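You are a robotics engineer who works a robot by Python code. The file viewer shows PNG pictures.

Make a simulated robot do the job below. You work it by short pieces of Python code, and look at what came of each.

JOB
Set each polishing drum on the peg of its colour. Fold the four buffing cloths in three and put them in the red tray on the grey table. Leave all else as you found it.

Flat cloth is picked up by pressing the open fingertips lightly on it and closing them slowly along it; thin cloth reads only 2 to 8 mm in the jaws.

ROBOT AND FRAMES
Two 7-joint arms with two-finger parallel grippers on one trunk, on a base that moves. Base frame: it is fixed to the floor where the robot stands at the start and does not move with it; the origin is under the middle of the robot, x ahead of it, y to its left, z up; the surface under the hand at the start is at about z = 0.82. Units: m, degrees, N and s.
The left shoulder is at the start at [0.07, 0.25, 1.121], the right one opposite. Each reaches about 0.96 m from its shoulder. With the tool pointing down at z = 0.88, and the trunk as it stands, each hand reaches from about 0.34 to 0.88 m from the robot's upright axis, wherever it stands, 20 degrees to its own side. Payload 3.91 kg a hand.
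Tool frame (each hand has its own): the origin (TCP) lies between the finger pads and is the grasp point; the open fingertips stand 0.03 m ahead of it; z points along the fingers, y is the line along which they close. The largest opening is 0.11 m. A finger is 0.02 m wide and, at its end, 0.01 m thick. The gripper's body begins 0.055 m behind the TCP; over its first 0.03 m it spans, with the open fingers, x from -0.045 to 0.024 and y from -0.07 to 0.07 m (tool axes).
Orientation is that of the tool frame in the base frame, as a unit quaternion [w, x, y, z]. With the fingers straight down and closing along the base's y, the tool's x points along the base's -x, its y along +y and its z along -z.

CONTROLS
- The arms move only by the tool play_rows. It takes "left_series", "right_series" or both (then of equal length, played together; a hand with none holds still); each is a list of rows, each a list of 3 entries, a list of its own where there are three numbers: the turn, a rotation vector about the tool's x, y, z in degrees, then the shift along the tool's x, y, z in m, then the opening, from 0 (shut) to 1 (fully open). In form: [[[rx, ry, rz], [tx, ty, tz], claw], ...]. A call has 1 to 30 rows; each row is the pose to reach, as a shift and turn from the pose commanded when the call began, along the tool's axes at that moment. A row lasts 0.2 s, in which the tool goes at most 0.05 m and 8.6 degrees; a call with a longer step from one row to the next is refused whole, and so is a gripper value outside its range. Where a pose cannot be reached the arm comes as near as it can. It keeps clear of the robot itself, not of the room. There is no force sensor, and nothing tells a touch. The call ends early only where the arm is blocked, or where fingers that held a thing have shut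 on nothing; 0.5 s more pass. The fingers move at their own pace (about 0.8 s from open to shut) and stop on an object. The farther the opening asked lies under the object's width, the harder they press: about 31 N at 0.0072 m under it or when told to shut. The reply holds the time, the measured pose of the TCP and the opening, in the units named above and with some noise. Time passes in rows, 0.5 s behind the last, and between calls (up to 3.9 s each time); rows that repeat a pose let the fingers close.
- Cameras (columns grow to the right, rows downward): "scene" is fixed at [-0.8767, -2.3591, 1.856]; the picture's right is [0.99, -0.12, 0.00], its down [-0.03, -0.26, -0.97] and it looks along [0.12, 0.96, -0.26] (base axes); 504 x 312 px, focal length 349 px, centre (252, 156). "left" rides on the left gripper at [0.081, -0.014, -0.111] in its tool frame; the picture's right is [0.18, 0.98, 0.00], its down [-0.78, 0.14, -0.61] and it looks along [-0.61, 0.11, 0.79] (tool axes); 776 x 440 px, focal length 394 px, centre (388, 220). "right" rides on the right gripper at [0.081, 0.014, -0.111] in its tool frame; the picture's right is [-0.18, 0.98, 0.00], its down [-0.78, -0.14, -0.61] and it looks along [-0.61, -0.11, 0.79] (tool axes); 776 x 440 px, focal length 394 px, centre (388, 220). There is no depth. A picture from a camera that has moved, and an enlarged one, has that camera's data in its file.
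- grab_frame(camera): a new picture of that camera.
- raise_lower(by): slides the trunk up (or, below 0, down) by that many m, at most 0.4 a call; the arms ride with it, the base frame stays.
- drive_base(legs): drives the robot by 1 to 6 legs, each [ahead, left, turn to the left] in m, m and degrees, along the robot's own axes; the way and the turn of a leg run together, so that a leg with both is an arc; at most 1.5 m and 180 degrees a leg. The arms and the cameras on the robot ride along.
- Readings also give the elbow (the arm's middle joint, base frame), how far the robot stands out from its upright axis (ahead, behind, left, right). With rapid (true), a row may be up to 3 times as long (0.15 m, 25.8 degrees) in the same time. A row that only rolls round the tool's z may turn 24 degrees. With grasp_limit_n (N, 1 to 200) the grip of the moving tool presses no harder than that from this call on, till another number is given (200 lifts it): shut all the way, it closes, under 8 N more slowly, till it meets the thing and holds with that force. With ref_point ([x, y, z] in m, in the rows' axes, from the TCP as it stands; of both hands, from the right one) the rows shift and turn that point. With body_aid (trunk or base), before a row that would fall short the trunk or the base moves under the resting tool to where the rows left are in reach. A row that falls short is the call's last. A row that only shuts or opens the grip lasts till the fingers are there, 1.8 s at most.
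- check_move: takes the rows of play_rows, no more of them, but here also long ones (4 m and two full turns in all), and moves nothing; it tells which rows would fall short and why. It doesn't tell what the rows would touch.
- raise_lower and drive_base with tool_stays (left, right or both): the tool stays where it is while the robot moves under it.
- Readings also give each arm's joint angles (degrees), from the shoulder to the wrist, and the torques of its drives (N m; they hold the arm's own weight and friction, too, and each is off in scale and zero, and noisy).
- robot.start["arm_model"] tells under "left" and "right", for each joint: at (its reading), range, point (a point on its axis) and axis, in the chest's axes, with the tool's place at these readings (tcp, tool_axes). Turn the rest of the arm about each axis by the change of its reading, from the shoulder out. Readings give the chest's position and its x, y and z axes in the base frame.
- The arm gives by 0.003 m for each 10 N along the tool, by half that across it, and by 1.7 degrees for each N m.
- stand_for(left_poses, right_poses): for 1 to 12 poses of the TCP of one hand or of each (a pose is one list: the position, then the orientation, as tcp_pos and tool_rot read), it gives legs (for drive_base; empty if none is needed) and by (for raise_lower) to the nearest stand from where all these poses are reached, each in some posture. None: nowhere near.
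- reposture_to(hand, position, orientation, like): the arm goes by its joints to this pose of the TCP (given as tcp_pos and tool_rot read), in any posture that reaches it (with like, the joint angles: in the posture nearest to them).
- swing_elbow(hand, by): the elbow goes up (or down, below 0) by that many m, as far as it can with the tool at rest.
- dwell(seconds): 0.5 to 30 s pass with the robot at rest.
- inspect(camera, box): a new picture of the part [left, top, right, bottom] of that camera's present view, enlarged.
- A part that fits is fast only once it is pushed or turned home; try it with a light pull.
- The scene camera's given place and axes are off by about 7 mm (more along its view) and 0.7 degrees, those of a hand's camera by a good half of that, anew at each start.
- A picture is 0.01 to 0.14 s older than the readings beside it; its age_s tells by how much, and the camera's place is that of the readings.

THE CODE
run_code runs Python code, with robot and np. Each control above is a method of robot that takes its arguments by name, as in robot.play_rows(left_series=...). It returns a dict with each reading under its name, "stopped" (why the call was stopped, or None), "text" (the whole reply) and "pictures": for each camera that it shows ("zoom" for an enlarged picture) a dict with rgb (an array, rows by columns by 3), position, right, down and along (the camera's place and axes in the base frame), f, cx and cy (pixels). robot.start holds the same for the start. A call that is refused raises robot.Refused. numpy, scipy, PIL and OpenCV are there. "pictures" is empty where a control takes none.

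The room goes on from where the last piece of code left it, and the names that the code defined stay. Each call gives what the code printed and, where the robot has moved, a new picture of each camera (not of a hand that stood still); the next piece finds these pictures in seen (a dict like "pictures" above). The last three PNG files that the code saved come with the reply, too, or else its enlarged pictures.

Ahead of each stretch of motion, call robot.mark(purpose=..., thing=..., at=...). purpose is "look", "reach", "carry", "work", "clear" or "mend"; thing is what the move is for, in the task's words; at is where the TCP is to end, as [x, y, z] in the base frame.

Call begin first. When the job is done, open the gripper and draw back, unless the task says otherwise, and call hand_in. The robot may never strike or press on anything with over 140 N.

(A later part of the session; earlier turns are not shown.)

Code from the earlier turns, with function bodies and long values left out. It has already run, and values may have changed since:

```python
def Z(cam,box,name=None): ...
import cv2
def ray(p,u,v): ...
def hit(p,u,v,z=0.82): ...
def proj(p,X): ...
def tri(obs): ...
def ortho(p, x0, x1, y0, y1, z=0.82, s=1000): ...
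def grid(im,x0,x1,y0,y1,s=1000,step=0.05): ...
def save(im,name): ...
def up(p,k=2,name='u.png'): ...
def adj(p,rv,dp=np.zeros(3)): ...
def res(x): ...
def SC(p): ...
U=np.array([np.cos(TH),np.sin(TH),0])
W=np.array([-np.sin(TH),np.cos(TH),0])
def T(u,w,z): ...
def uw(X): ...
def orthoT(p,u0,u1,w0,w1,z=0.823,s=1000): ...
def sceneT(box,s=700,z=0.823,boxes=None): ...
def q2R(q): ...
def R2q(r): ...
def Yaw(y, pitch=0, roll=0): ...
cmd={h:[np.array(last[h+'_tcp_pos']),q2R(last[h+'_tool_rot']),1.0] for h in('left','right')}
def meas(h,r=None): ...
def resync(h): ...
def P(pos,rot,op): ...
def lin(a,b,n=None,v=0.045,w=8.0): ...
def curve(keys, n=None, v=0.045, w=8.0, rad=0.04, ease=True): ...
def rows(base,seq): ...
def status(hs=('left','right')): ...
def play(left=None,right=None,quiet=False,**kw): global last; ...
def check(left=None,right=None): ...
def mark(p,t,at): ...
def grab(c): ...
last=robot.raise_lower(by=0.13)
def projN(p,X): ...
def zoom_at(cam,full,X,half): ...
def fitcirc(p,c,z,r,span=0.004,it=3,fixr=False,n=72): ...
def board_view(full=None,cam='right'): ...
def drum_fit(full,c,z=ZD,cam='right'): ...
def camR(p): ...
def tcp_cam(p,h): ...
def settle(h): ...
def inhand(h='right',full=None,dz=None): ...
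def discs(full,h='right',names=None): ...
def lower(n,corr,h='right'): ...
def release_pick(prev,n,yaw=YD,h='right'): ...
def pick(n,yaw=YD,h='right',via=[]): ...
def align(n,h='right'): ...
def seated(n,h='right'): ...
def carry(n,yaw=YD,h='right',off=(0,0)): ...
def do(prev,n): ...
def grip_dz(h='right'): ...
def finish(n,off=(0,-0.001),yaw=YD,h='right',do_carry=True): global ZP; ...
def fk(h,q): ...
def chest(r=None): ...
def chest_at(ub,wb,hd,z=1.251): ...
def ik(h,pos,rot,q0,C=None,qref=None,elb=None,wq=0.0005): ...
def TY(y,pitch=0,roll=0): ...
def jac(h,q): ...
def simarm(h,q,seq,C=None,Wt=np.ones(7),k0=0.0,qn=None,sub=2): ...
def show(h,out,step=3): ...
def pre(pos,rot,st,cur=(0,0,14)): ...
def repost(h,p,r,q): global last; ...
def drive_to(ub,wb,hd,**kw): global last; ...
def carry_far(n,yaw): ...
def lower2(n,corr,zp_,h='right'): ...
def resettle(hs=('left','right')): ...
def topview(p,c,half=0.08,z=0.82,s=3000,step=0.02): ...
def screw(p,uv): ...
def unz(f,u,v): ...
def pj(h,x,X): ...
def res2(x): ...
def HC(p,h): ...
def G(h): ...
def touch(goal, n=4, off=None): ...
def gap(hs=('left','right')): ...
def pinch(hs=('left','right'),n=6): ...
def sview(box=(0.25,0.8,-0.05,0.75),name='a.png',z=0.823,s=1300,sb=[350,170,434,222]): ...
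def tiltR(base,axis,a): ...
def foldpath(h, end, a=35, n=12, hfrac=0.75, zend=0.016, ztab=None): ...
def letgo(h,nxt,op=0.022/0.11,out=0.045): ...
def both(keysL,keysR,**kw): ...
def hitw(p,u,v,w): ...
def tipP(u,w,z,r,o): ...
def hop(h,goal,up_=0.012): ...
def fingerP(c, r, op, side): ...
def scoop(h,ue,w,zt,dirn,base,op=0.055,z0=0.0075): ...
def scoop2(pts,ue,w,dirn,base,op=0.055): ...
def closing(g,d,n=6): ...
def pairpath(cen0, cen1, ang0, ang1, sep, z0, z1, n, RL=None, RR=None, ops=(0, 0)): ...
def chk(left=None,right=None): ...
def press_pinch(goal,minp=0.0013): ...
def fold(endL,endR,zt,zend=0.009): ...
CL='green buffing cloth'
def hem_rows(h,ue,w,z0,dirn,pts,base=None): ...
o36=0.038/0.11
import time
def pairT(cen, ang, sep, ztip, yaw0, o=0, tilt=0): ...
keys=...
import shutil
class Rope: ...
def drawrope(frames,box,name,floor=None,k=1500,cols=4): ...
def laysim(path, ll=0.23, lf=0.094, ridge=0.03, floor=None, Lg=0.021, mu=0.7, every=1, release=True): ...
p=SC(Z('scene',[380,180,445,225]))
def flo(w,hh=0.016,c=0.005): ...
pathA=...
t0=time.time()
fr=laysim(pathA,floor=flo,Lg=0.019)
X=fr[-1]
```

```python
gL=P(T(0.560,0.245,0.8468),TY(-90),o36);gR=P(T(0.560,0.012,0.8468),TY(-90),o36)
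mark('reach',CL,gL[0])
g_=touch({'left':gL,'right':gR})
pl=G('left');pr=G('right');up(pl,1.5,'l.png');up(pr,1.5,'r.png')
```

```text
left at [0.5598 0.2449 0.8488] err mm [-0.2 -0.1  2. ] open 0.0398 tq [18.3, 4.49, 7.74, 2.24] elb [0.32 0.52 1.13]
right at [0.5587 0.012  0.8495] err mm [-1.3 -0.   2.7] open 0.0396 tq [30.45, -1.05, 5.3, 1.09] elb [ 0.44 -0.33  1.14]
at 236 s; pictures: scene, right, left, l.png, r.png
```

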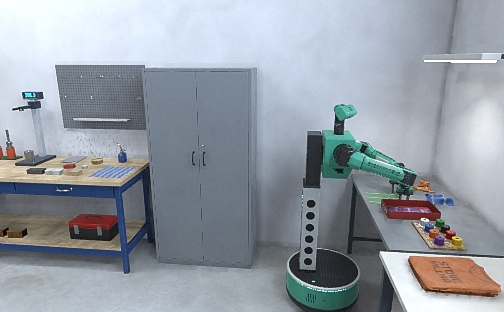

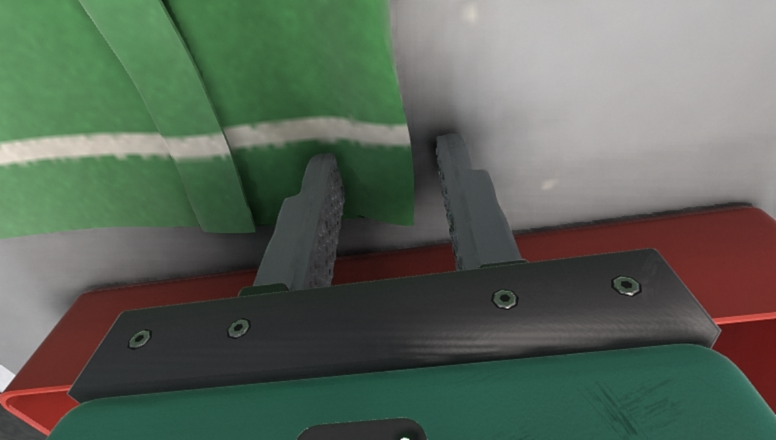

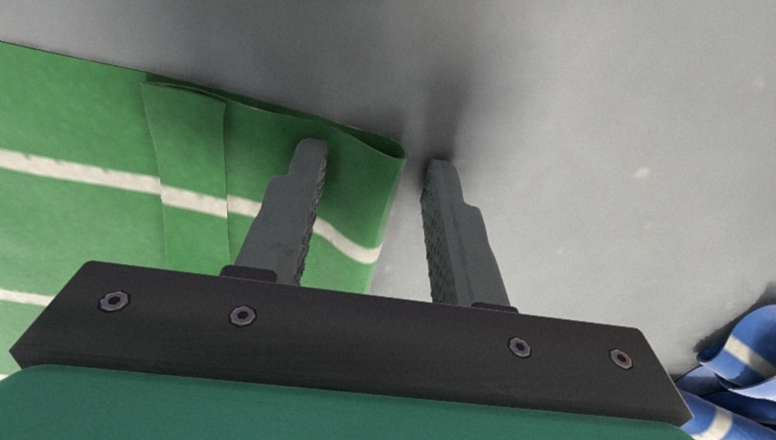

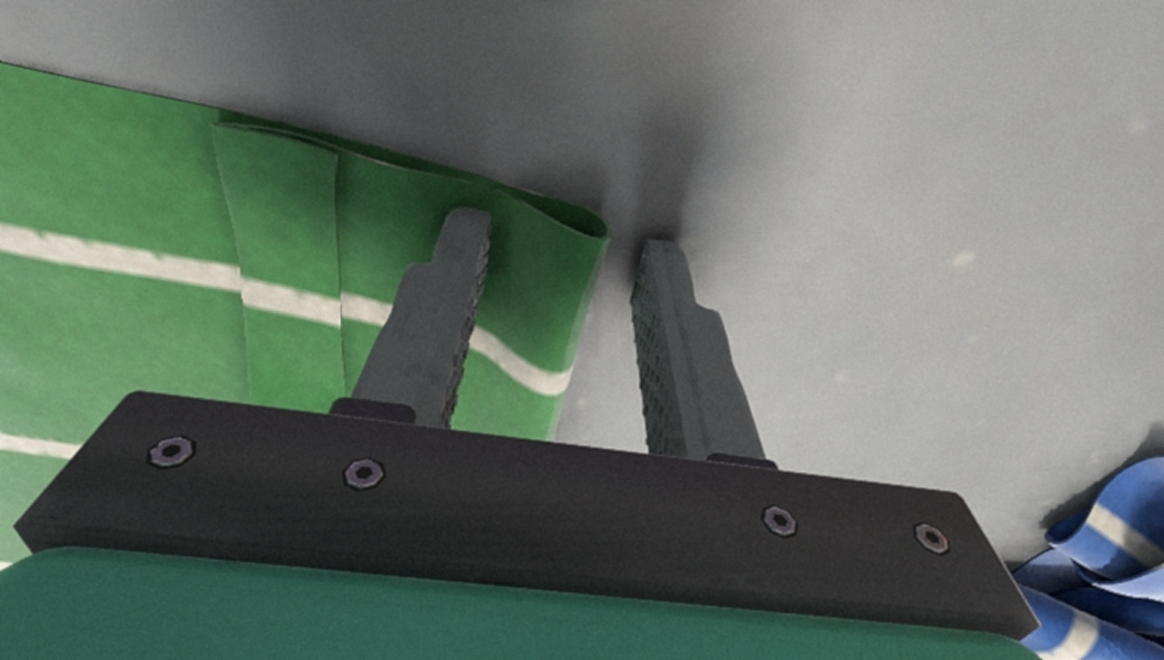

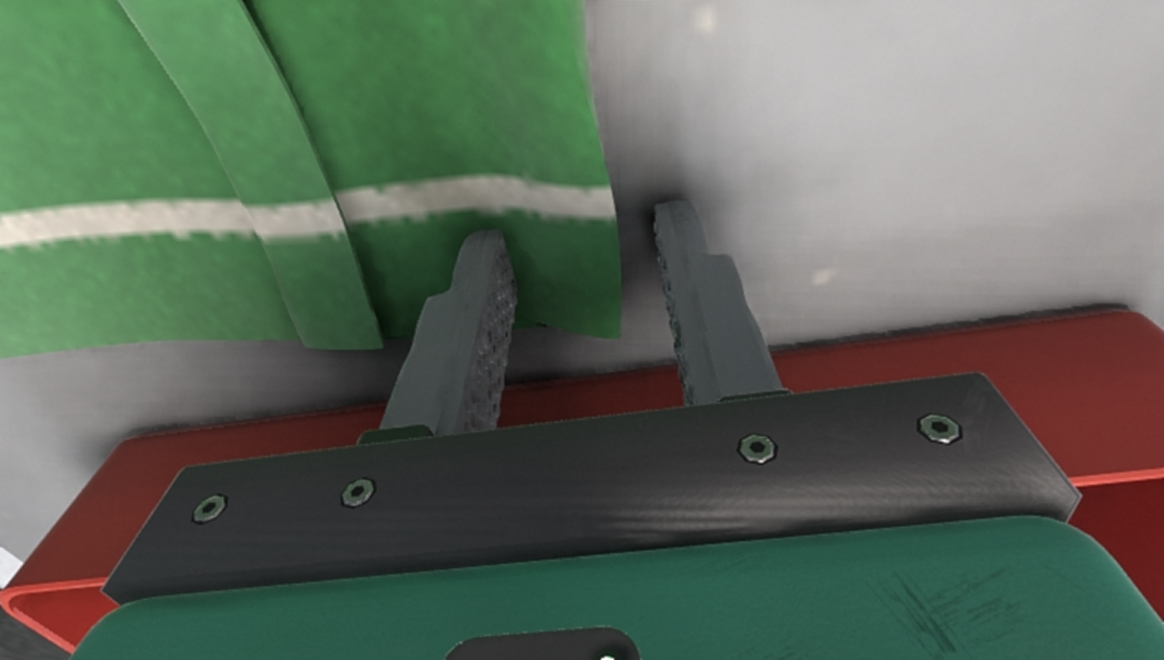

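```python
sL=closing(gL,-0.017*U);sR=closing(gR,-0.016*U)
assert play(left=sL,right=sR,quiet=True);gap()
pl=G('left');pr=G('right');up(pl,1.5,'l.png');up(pr,1.5,'r.png')
```

```text
left at [0.5437 0.2442 0.8488] err mm [ 0.7 -0.8  2. ] open 0.0095 tq [16.96, 5.95, 6.64, 2.37] elb [0.31 0.52 1.12]
right at [0.5445 0.0129 0.8496] err mm [0.5 0.9 2.8] open 0.0095 tq [27.49, -0.05, 4.1, 1.39] elb [ 0.44 -0.33  1.14]
at 238 s; pictures: scene, right, left, l.png, r.png
```

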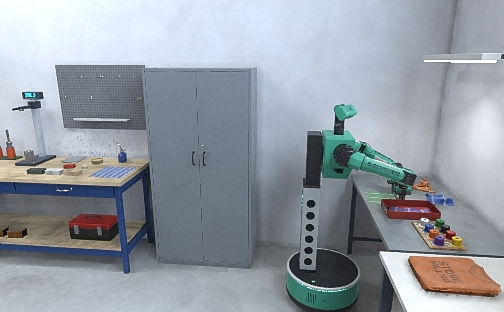

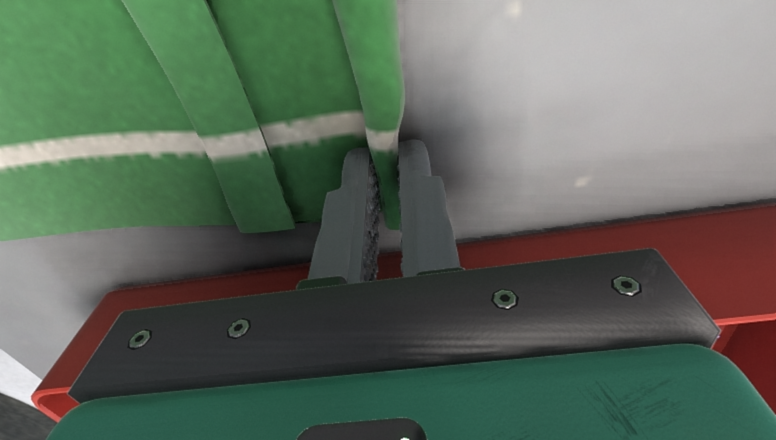

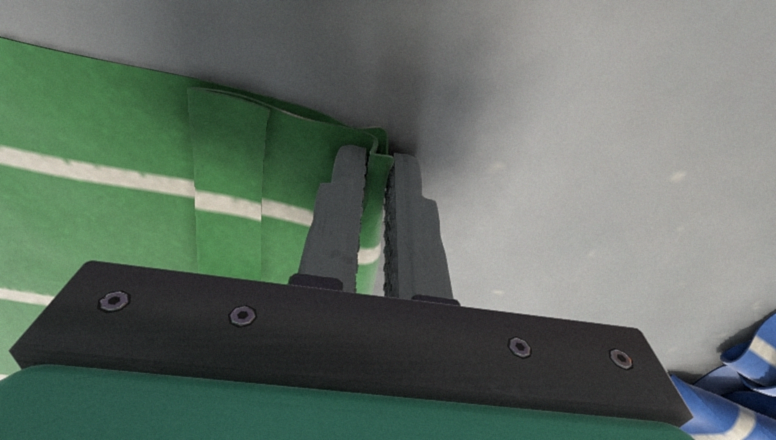

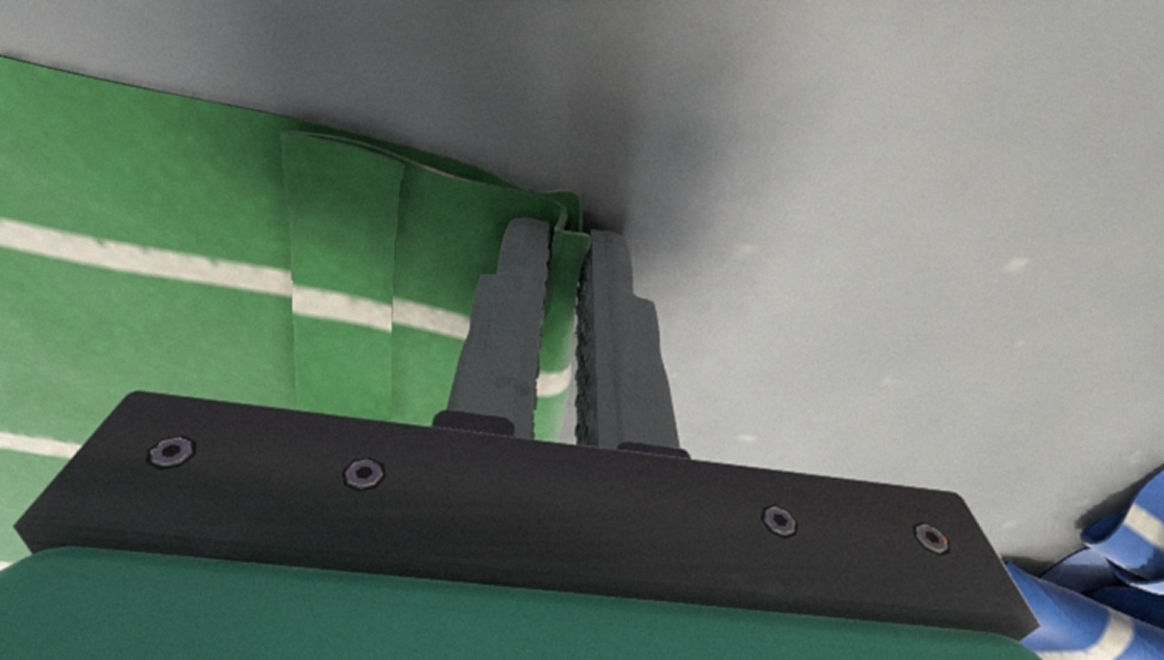

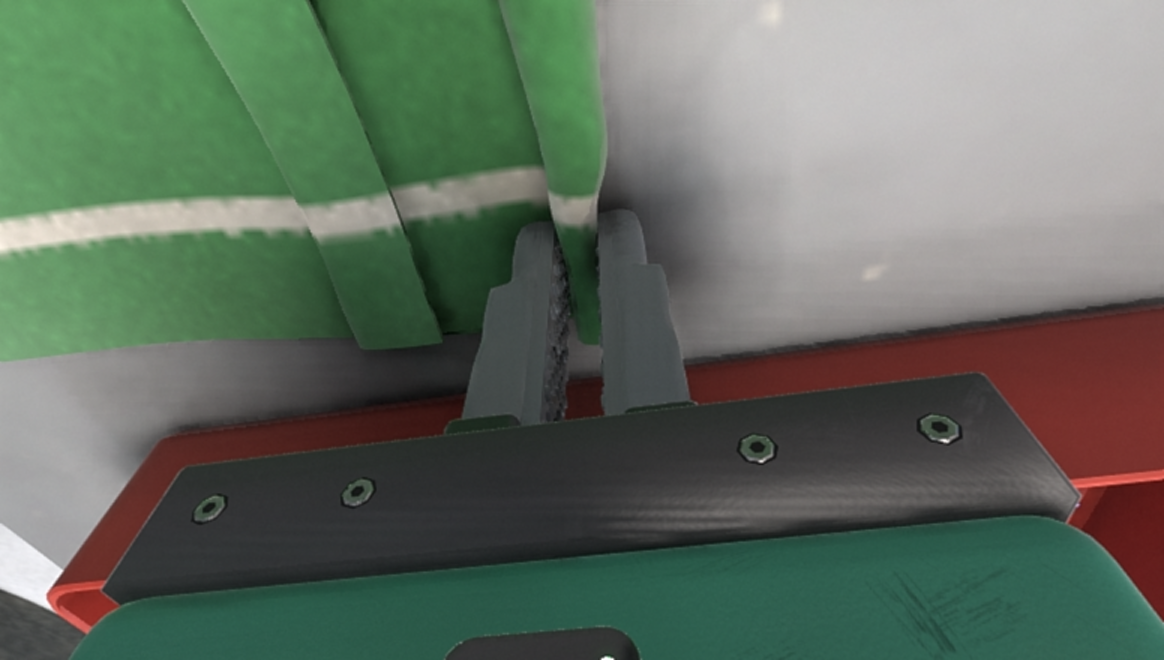

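```python
SEP=0.233
ks=[pairT((0.5435,0.1285),0,SEP,0.835,-90),pairT((0.50,0.1285),0,SEP,0.915,-90),pairT((0.47,0.135),0,SEP,0.97,-90)]
sL,sR=both([cmd['left']]+[k[0] for k in ks],[cmd['right']]+[k[1] for k in ks],v=0.03)
mark('work',CL,sL[-1][0]);assert play(left=sL,right=sR,quiet=True);gap()
pl=G('left');pr=G('right');up(pl,1.5,'l.png');up(pr,1.5,'r.png');up(Z('scene',[360,165,430,210]),2,'s.png')
```

```text
left at [0.47   0.2512 0.9994] err mm [ 0.  -0.3 -0.6] open 0.0095 tq [16.64, 4.95, 8.85, 1.66] elb [0.28 0.57 1.19]
right at [0.4693 0.0189 0.9997] err mm [-0.7  0.4 -0.3] open 0.0077 tq [33.24, -0.16, 6.99, 0.41] elb [ 0.45 -0.35  1.22]
at 240 s; pictures: scene, right, left, l.png, r.png, s.png
```

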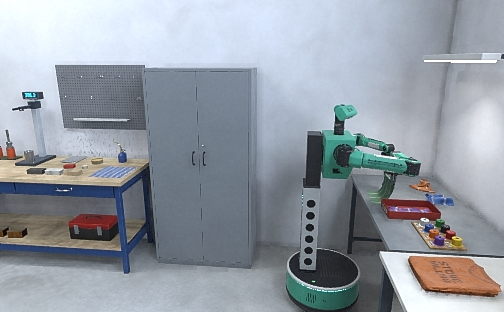

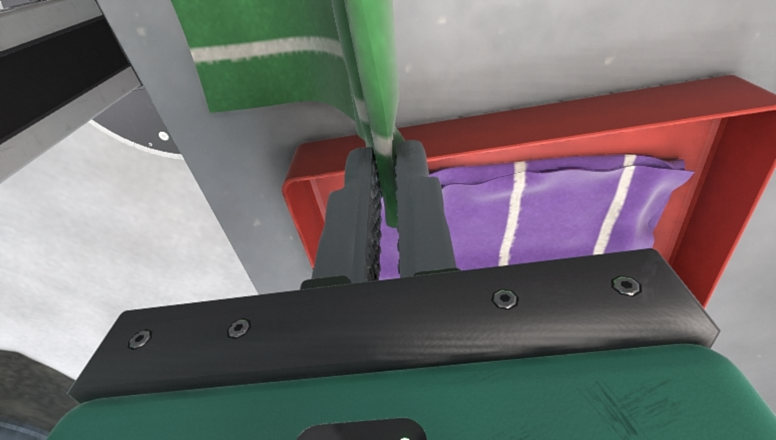

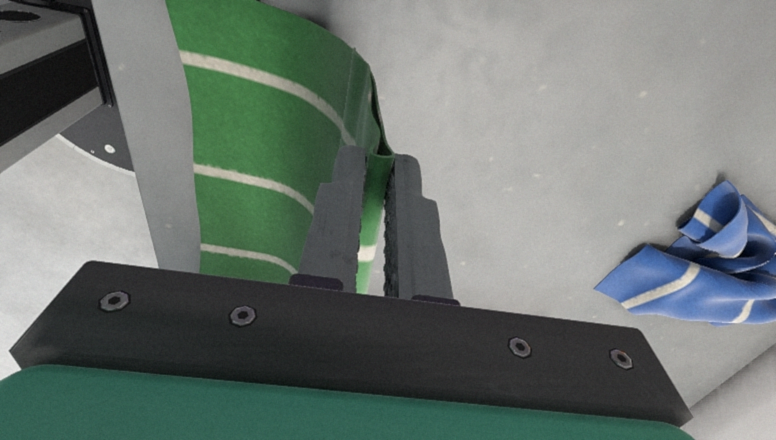

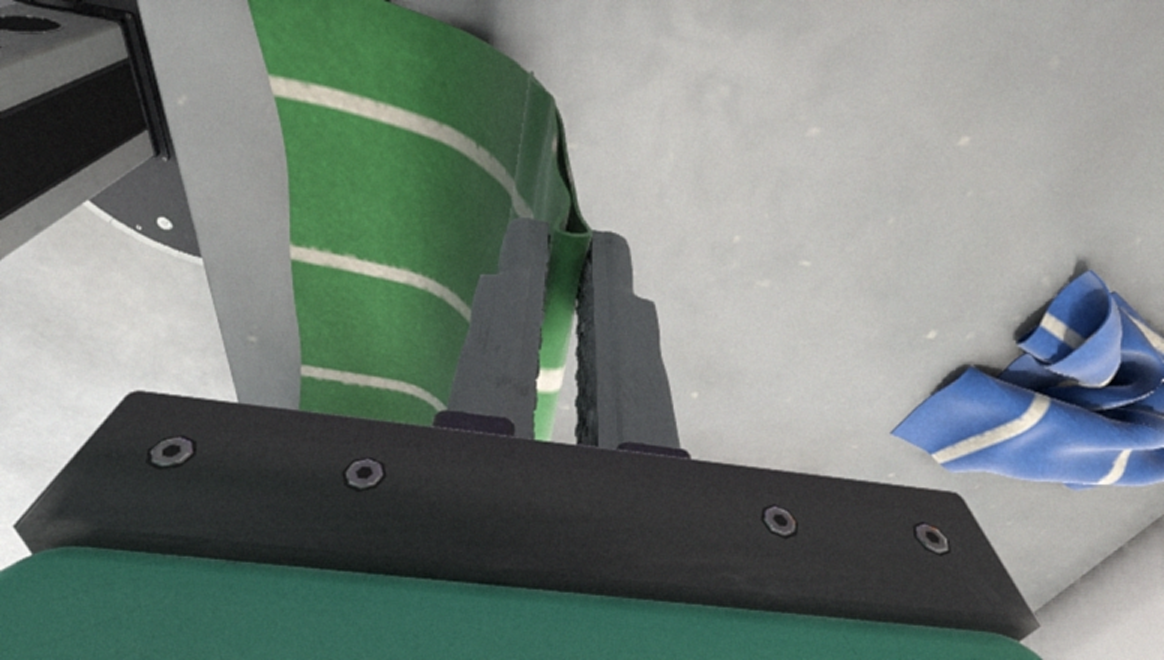

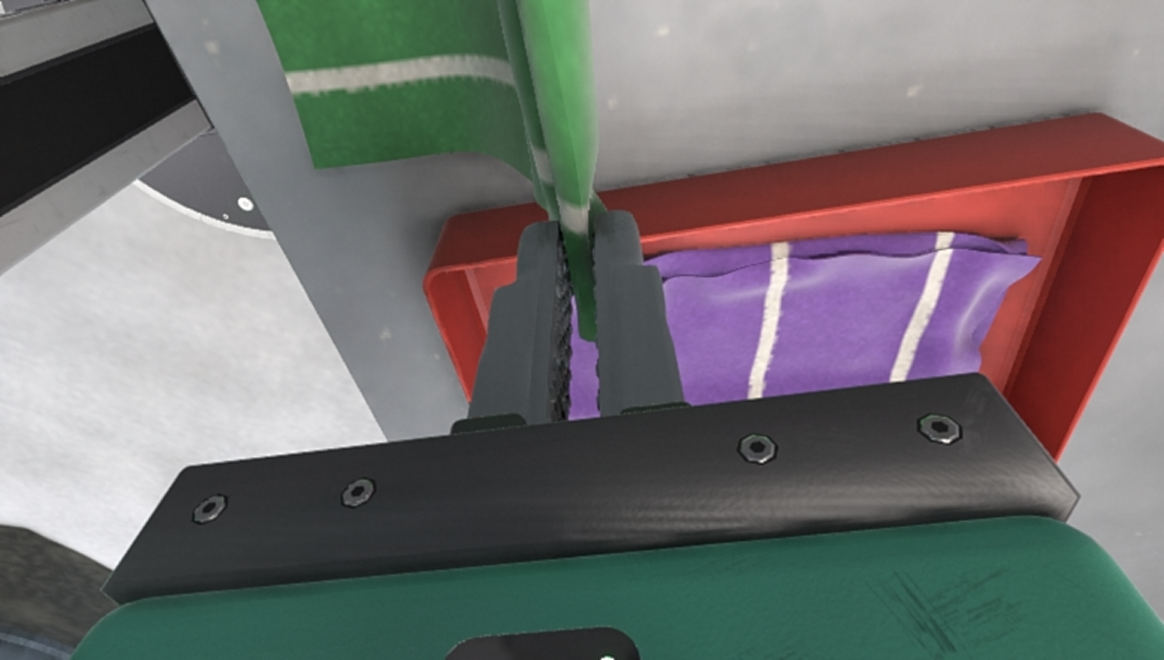

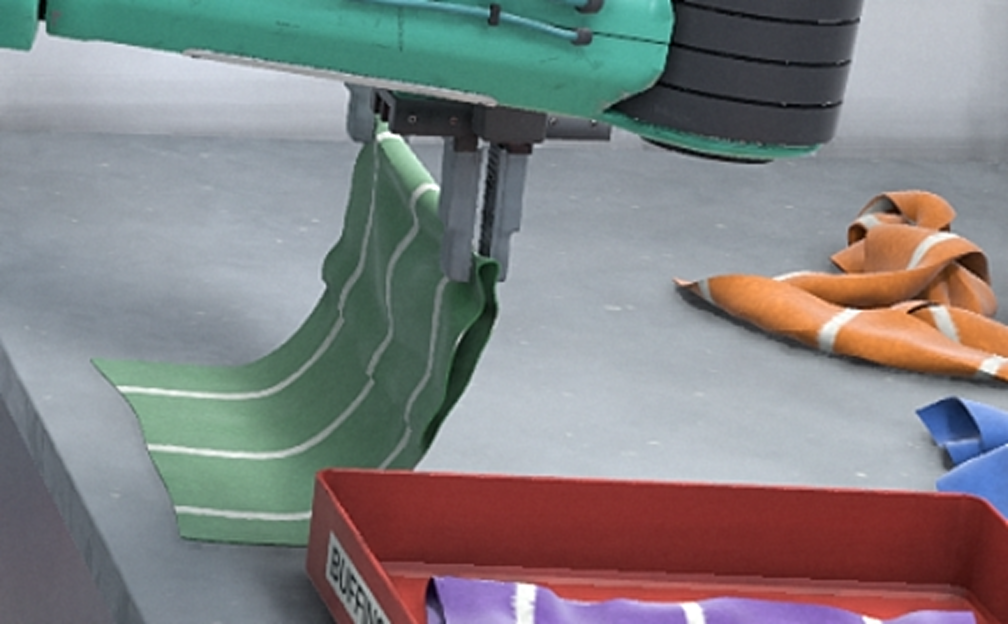

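```python
p=SC(Z('scene',[376,176,400,206]));up(p,2,'s.png')
zl=HC(Z('left',[290,0,450,170]),'left');up(zl,1.5,'l.png')
save(topview(pr,(0.555,-0.11),half=0.18,z=0.835,s=2500),'r.png')
```

```text
at 240 s; pictures: s.png, l.png, r.png
```

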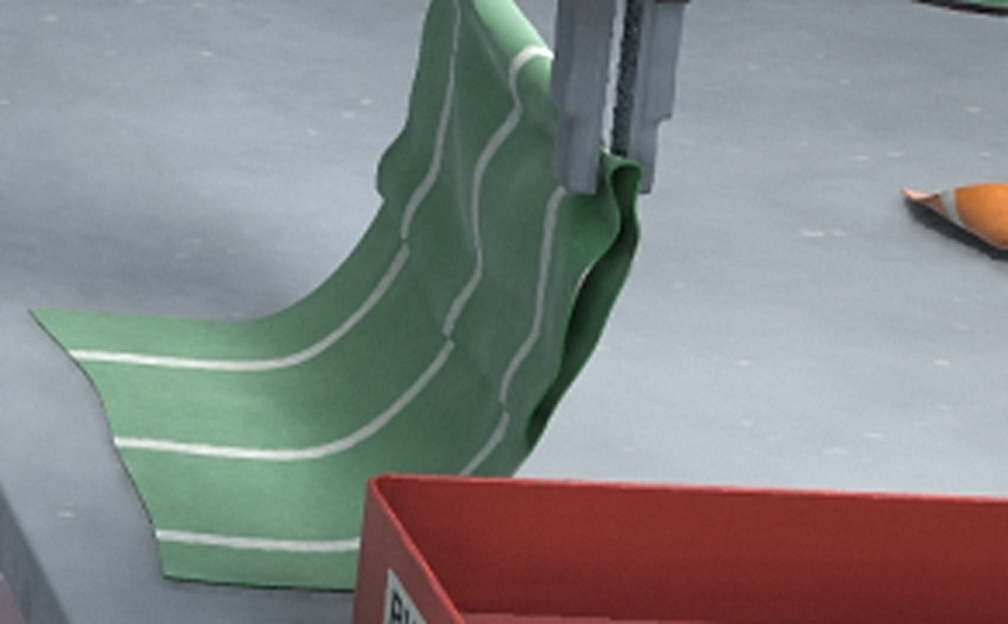

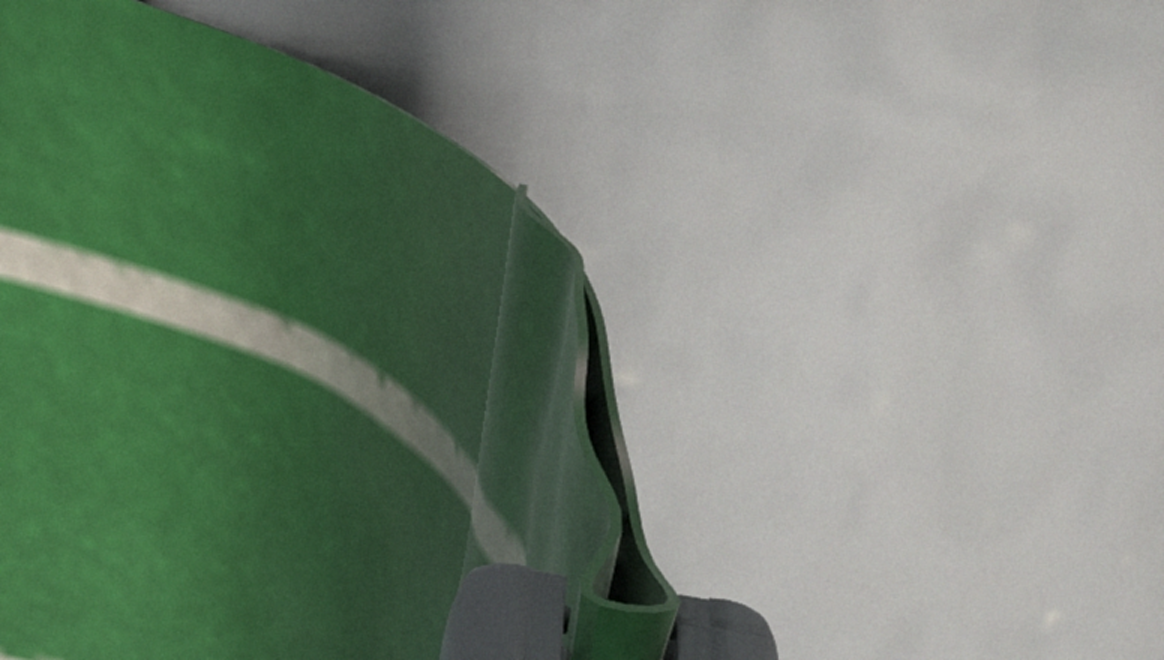

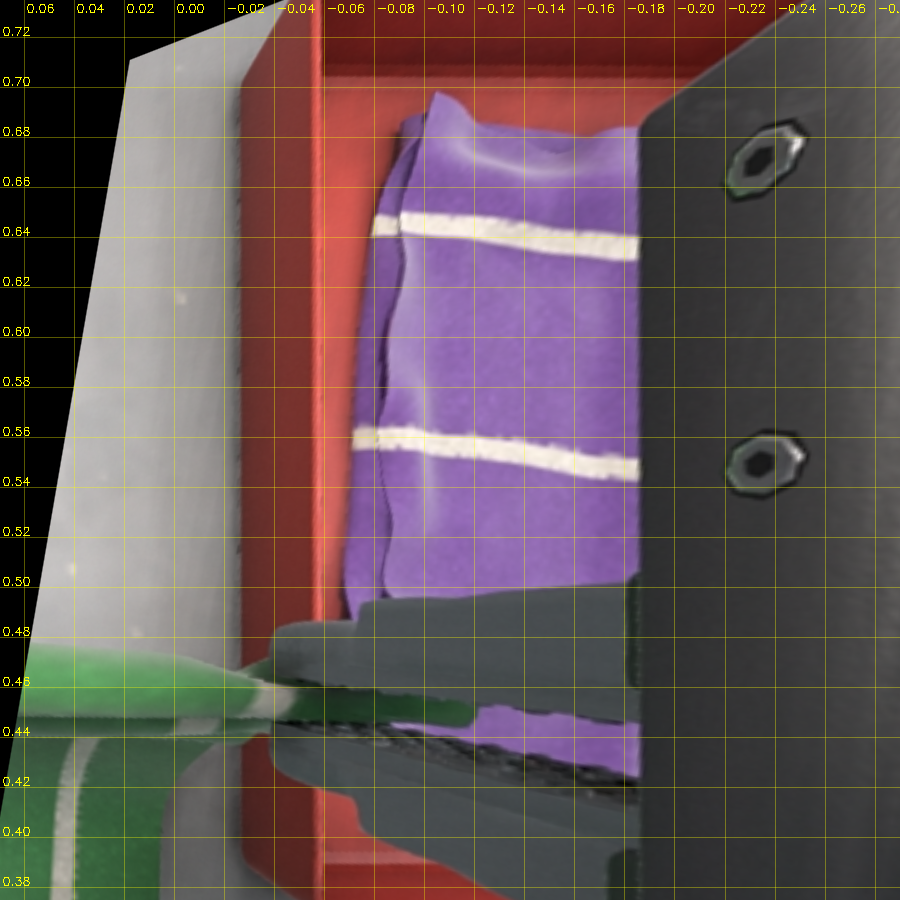

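```python
from scipy.interpolate import PchipInterpolator as PI
def pairflow(keys,yaw0,v=0.035,wd=7.0,ease=0.6,o=0,n=None):
    # keys: (u,w,ztip,ang,sep[,tilt]); smooth, evenly timed
    K=np.array([list(k)+[0]*(6-len(k)) for k in keys],float)
    d=np.r_[0,np.cumsum(np.linalg.norm(np.diff(K[:,:3],axis=0),axis=1)+np.abs(np.diff(K[:,3]))*0.002+np.abs(np.diff(K[:,5]))*0.002+1e-6)]
    f=PI(d,K);ss=np.linspace(0,d[-1],200);D=[pairT(k[:2],k[3],k[4],k[2],yaw0,o,k[5]) for k in f(ss)]
    c=np.r_[0,np.cumsum([max(np.linalg.norm(b[0][0]-a[0][0])/v,np.linalg.norm(b[1][0]-a[1][0])/v,np.degrees((a[0][1].inv()*b[0][1]).magnitude())/wd,1e-7) for a,b in zip(D,D[1:])])]
    n=n or int(np.ceil(c[-1]+2*ease+0.6));wt=np.ones(n)
    if n>4: wt[[0,-1]]=1-ease;wt[[1,-2]]=1-ease/3
    out=[pairT(k[:2],k[3],k[4],k[2],yaw0,o,k[5]) for k in f(np.interp(np.cumsum(wt)/wt.sum()*c[-1],c,ss))]
    return [a for a,b in out],[b for a,b in out]
sL,sR=pairflow([(0.47,0.135,0.97,0,SEP),(0.45,0.135,1.06,-5,SEP),(0.475,0.12,1.13,-30,SEP),(0.53,0.05,1.138,-70,SEP),(0.552,-0.03,1.138,-88,SEP),(0.553,-0.08,1.13,-90,SEP)],-90,v=0.04)
print(len(sL));assert chk(sL,sR)
mark('carry',CL,sL[-1][0]);assert play(left=sL,right=sR,quiet=True);gap()
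pl=G('left');pr=G('right');up(pl,1.5,'l.png');up(pr,1.5,'r.png');ps=SC(Z('scene',[365,160,455,225]));up(ps,2,'s.png')
```

```text
18
left at [ 0.6689 -0.0824  1.1595] err mm [-0.6 -2.4 -0.5] open 0.0095 tq [28.6, 1.52, 8.42, -1.14] elb [0.46 0.22 1.29]
right at [ 0.4355 -0.0834  1.1594] err mm [-1.  -3.4 -0.6] open 0.0029 tq [29.52, -1.19, 6.41, -1.37] elb [ 0.41 -0.45  1.33]
at 248 s; pictures: scene, right, left, l.png, r.png, s.png
```

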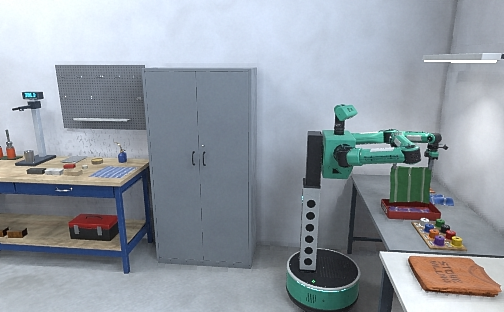

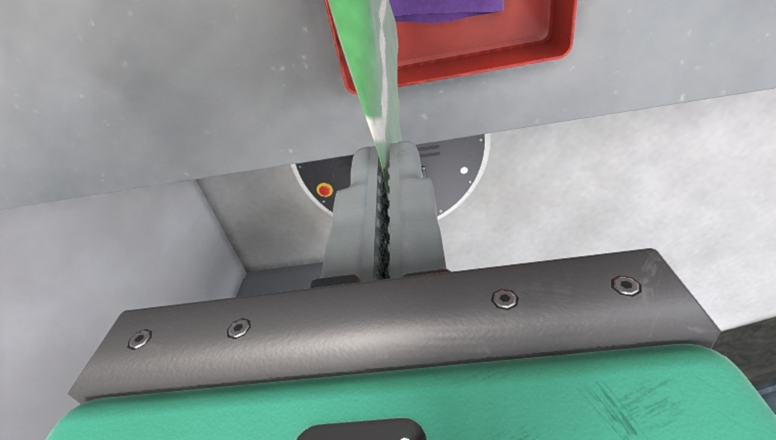

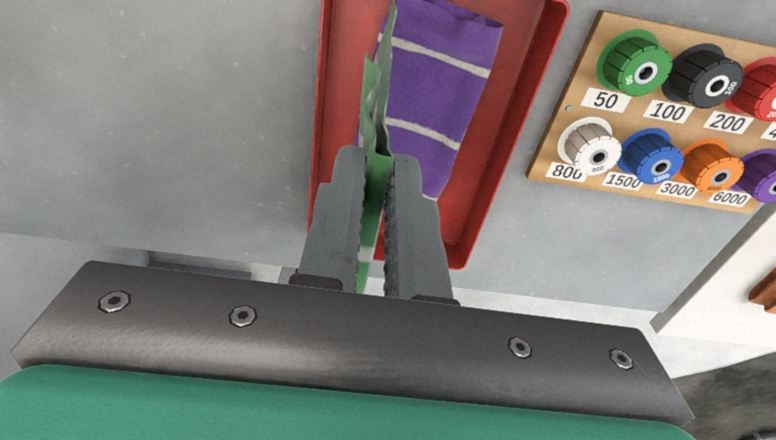

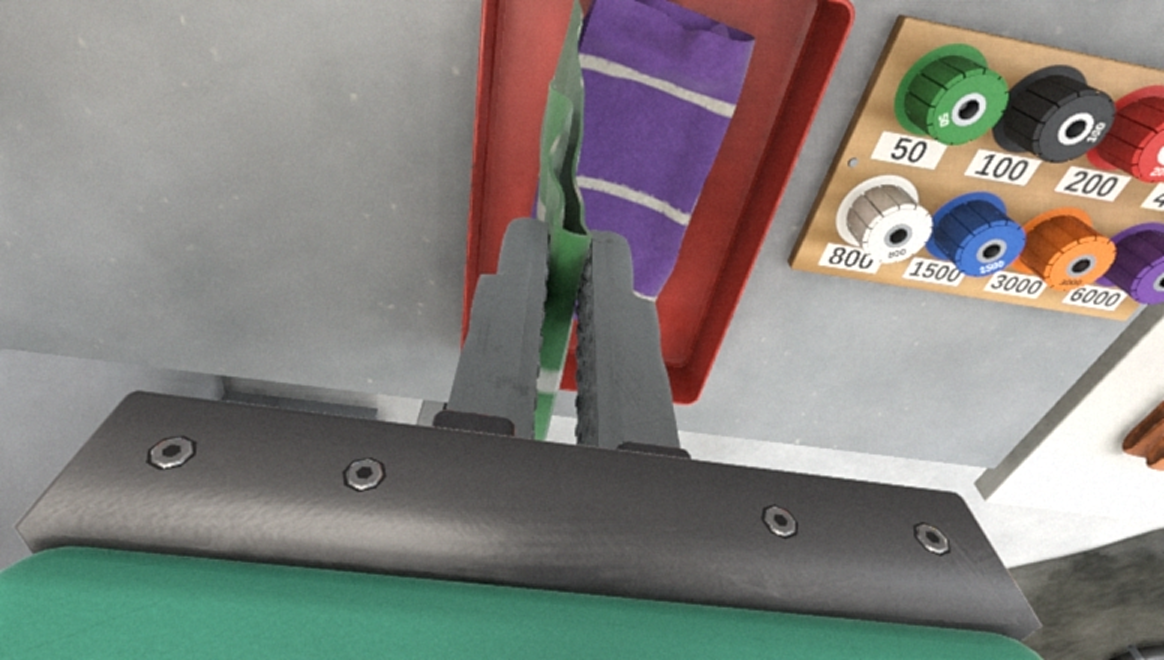

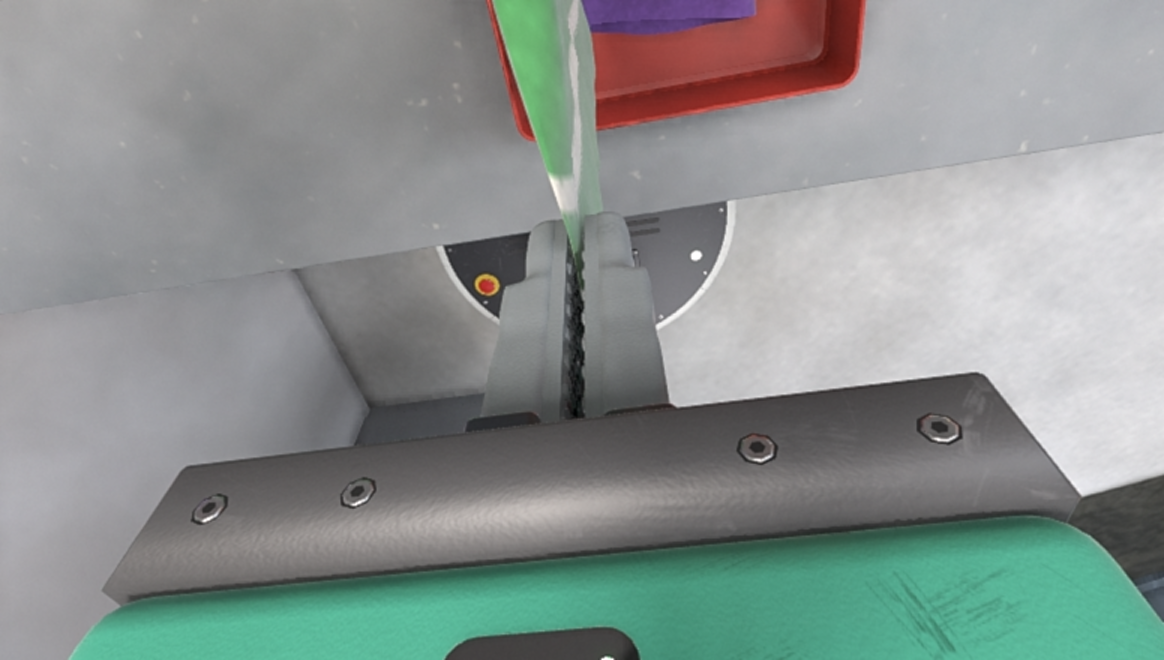

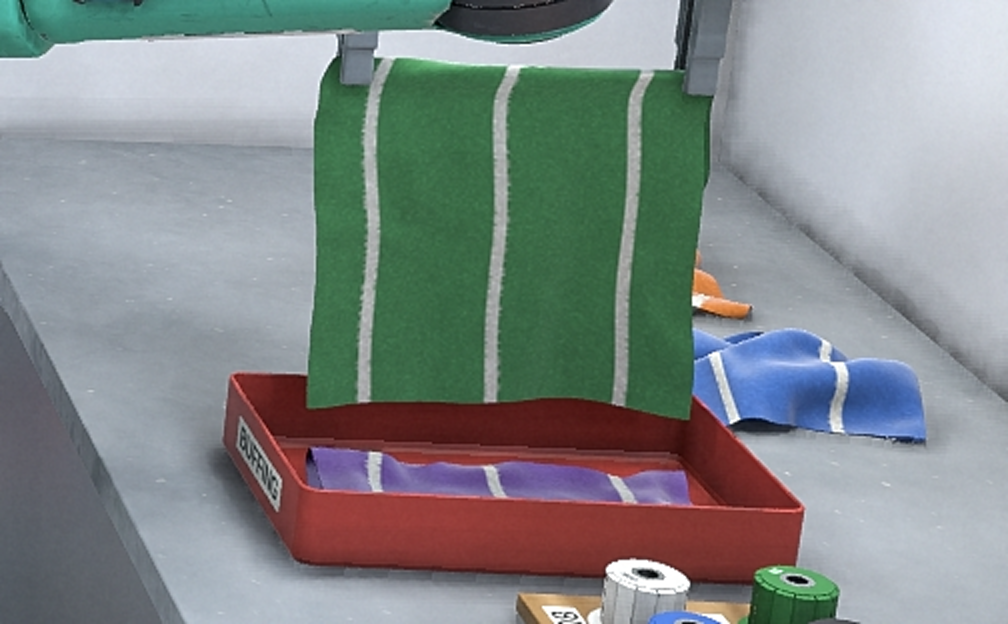

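```python
ps=SC(Z('scene',[365,160,455,225]));up(ps,2,'s.png');print(ps['rgb'].shape)
for nm,(a,b),w_ in[('tipR',(357,84),-0.095),('tipL',(700,95),-0.095),('bl',(308,408),-0.082),('bm',(490,402),-0.082),('br',(690,418),-0.082),('flap',(707,185),-0.075),('top',(500,65),-0.082)]:
    print(nm,np.round(uw(hitw(ps,a/2,b/2,w_)),3))
pl=G('left');save(topview(pl,(0.555,-0.14),half=0.18,z=0.835,s=2500),'l.png')
```

```text
(312, 504, 3)
tipR [ 0.438 -0.095  1.133]
tipL [ 0.674 -0.095  1.132]
bl [ 0.432 -0.082  0.875]
bm [ 0.561 -0.082  0.886]
br [ 0.703 -0.082  0.879]
flap [ 0.695 -0.075  1.058]
top [ 0.539 -0.082  1.146]
at 248 s; pictures: s.png, l.png
```

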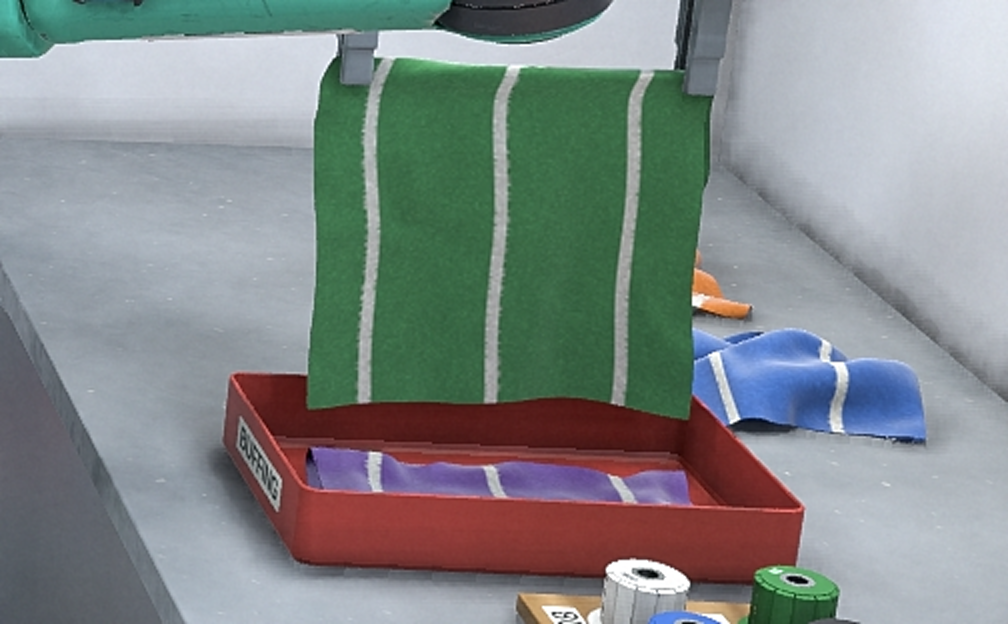

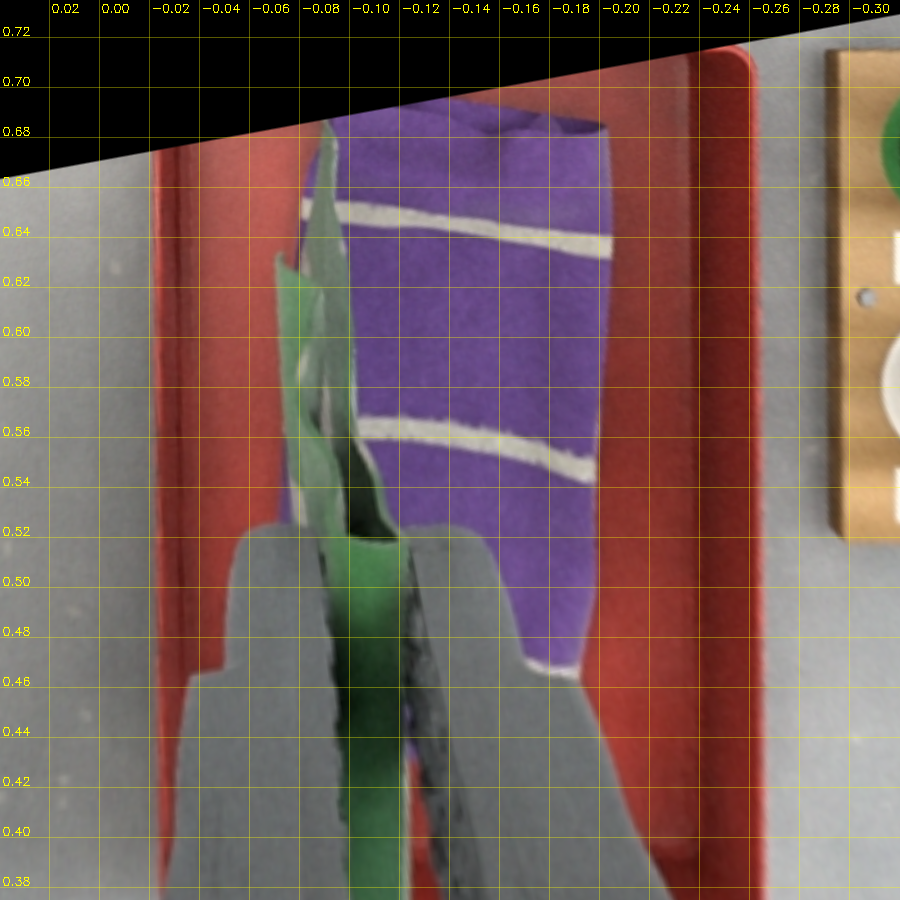

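```python
def laykeys(w0,wf,ll,lf,hs=0.016,hend=0.016,over=0.138):
    H=ll+hs
    return [(w0+0.003,H+0.012),(w0-0.004,H-0.002),(w0-0.025,H-0.014),(w0-0.06,H-0.044),(w0-0.10,H-0.084),(w0-over+0.008,H-over+0.022),(w0-over,H-over+0.002),(w0-over+0.012,lf+hs+0.002),(w0-over+0.04,lf+hs-0.016),(wf-0.05,hend+0.052),(wf-0.015,hend+0.018),(wf,hend)]
def resamp(K,v=0.03):
    K=np.array(K,float);d=np.r_[0,np.cumsum(np.linalg.norm(np.diff(K[:,:2],axis=0),axis=1))];n=int(np.ceil(d[-1]/v))+1
    wt=np.ones(n);wt[[0,-1]]=0.5;return PI(d,K)(np.r_[0,np.cumsum(wt)/wt.sum()*d[-1]])
path=resamp([(-0.08,0.309)]+laykeys(-0.083,-0.089,0.251,0.096),0.025);print(len(path));print(np.round(path,3).tolist())
fin=[]
for ll,lf,mu,Lg,hh in[(0.251,0.096,0.7,0.019,0.016),(0.251,0.096,0.35,0.019,0.016),(0.251,0.096,1.2,0.019,0.016),(0.251,0.106,0.7,0.019,0.016),(0.243,0.1,0.7,0.019,0.016),(0.258,0.096,0.7,0.019,0.016),(0.251,0.096,0.7,0.015,0.008),(0.251,0.1,0.7,0.024,0.022)]:
    f_=lambda w:flo(w,hh)
    fr=laysim(list(path)+[path[-1]],ll,lf,0.016,floor=f_,Lg=Lg,mu=mu);X=fr[-1];fin+=[fr[-6],fr[-2],X]
    print((ll,lf,mu,Lg,hh),'edge %.3f flap %.3f crease2 %.3f crease1 %.3f'%(X[0,0],X[-1,0],X[:,0].min(),X[14:,0].max()))
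drawrope(fin,(-0.25,-0.04,-0.005,0.1),'sim.png',flo,k=1200,cols=6)
```

```text
19
[[-0.08, 0.309], [-0.08, 0.296], [-0.082, 0.273], [-0.1, 0.257], [-0.12, 0.244], [-0.138, 0.227], [-0.156, 0.21], [-0.173, 0.193], [-0.191, 0.176], [-0.208, 0.158], [-0.22, 0.137], [-0.211, 0.116], [-0.191, 0.102], [-0.17, 0.089], [-0.149, 0.076], [-0.13, 0.061], [-0.113, 0.044], [-0.097, 0.026], [-0.089, 0.016]]
(0.251, 0.096, 0.7, 0.019, 0.016) edge -0.083 flap -0.182 crease2 -0.203 crease1 -0.082
(0.251, 0.096, 0.35, 0.019, 0.016) edge -0.091 flap -0.182 crease2 -0.208 crease1 -0.083
(0.251, 0.096, 1.2, 0.019, 0.016) edge -0.082 flap -0.182 crease2 -0.202 crease1 -0.082
(0.251, 0.106, 0.7, 0.019, 0.016) edge -0.083 flap -0.191 crease2 -0.203 crease1 -0.082
(0.243, 0.1, 0.7, 0.019, 0.016) edge -0.085 flap -0.186 crease2 -0.199 crease1 -0.082
(0.258, 0.096, 0.7, 0.019, 0.016) edge -0.082 flap -0.182 crease2 -0.207 crease1 -0.082
(0.251, 0.096, 0.7, 0.015, 0.008) edge -0.083 flap -0.181 crease2 -0.209 crease1 -0.078
(0.251, 0.1, 0.7, 0.024, 0.022) edge -0.086 flap -0.184 crease2 -0.198 crease1 -0.086
at 248 s; pictures: sim.png
```

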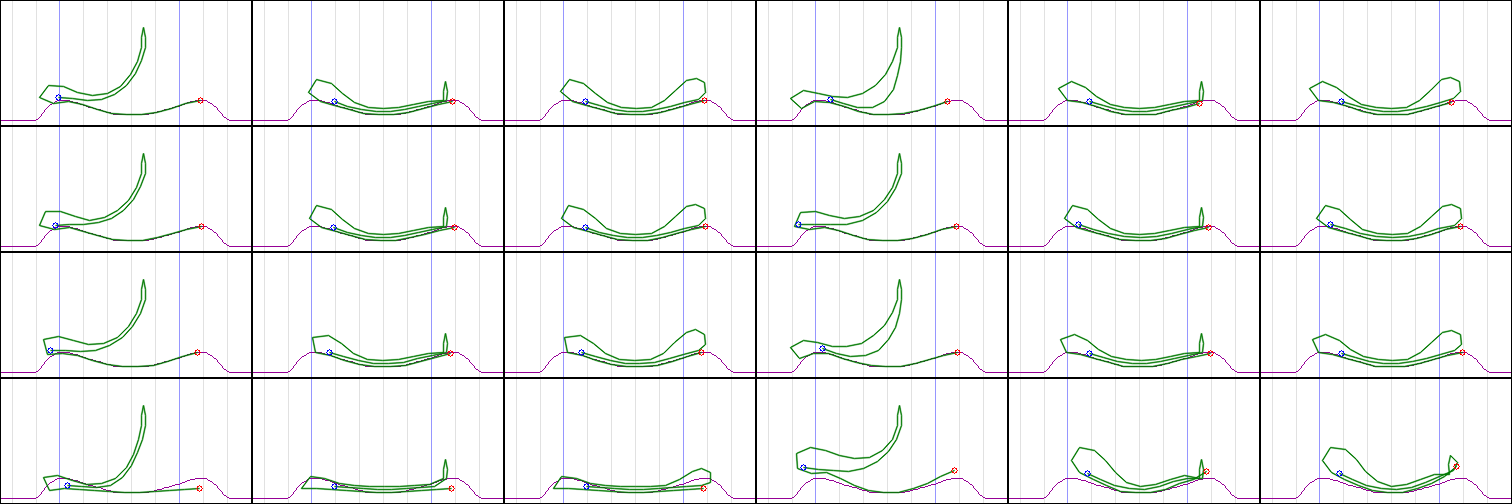

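```python
Z0=0.821
def trayrows(path,uc=0.553,ang=-90,sep=SEP,yaw0=-90,o=0):
    a=[pairT((uc,p[0]),ang,sep,Z0+p[1],yaw0,o) for p in path];return [x[0] for x in a],[x[1] for x in a]
path[1]=(-0.078,0.294);path[2]=(-0.082,0.273);path[3]=(-0.101,0.258)
sL,sR=trayrows(path[1:]);assert chk(sL,sR)
mark('work',CL,sL[-1][0]);assert play(left=sL[:9],right=sR[:9],quiet=True);gap()
pl=G('left');pr=G('right');up(pl,1.5,'l.png');up(pr,1.5,'r.png');ps=SC(Z('scene',[375,175,450,225]));up(ps,2,'s.png')
```

```text
left hand would fall short: row 10, 11 (row 10: joint 2 at its end (1 is at the shoulder); short by 0.016 m and 0.0 degrees; another posture of the arm reaches the last pose; with body_aid the robot looks for a place from which the rows are in reach)
Traceback (most recent call last):
  File "code109", line 6, in <module>
    sL,sR=trayrows(path[1:]);assert chk(sL,sR)
                                    ~~~^^^^^^^
AssertionError
at 248 s; pictures: scene
```

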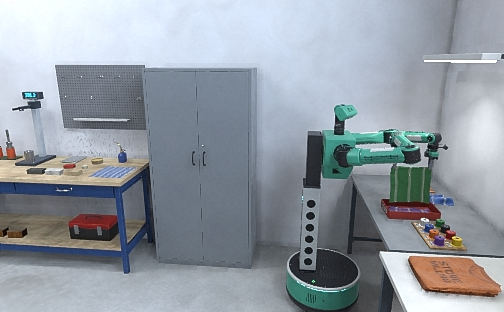

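```python
def trayrows(path,tilts,uc=0.553,ang=-90,sep=SEP,yaw0=-90,o=0):
    a=[pairT((uc,p[0]),ang,sep,Z0+p[1],yaw0,o,t) for p,t in zip(path,tilts)];return [x[0] for x in a],[x[1] for x in a]
tl=np.interp(np.arange(18),[0,3,9,17],[0,0,-12,-12])
sL,sR=trayrows(path[1:],tl);assert chk(sL,sR)
mark('work',CL,sL[-1][0]);assert play(left=sL[:9],right=sR[:9],quiet=True);gap()
pl=G('left');pr=G('right');up(pl,1.5,'l.png');up(pr,1.5,'r.png');ps=SC(Z('scene',[375,175,450,225]));up(ps,2,'s.png')
```

```text
left at [ 0.6694 -0.2053  1.0082] err mm [-0.1 -2.5 -0.5] open 0.0095 tq [27.95, 0.84, 6.41, 1.19] elb [0.44 0.13 1.21]
right at [ 0.436  -0.2052  1.0073] err mm [-0.5 -2.3 -1.4] open 0.0029 tq [26.63, -0.51, 6.09, 0.82] elb [ 0.36 -0.53  1.26]
at 251 s; pictures: scene, right, left, l.png, r.png, s.png
```

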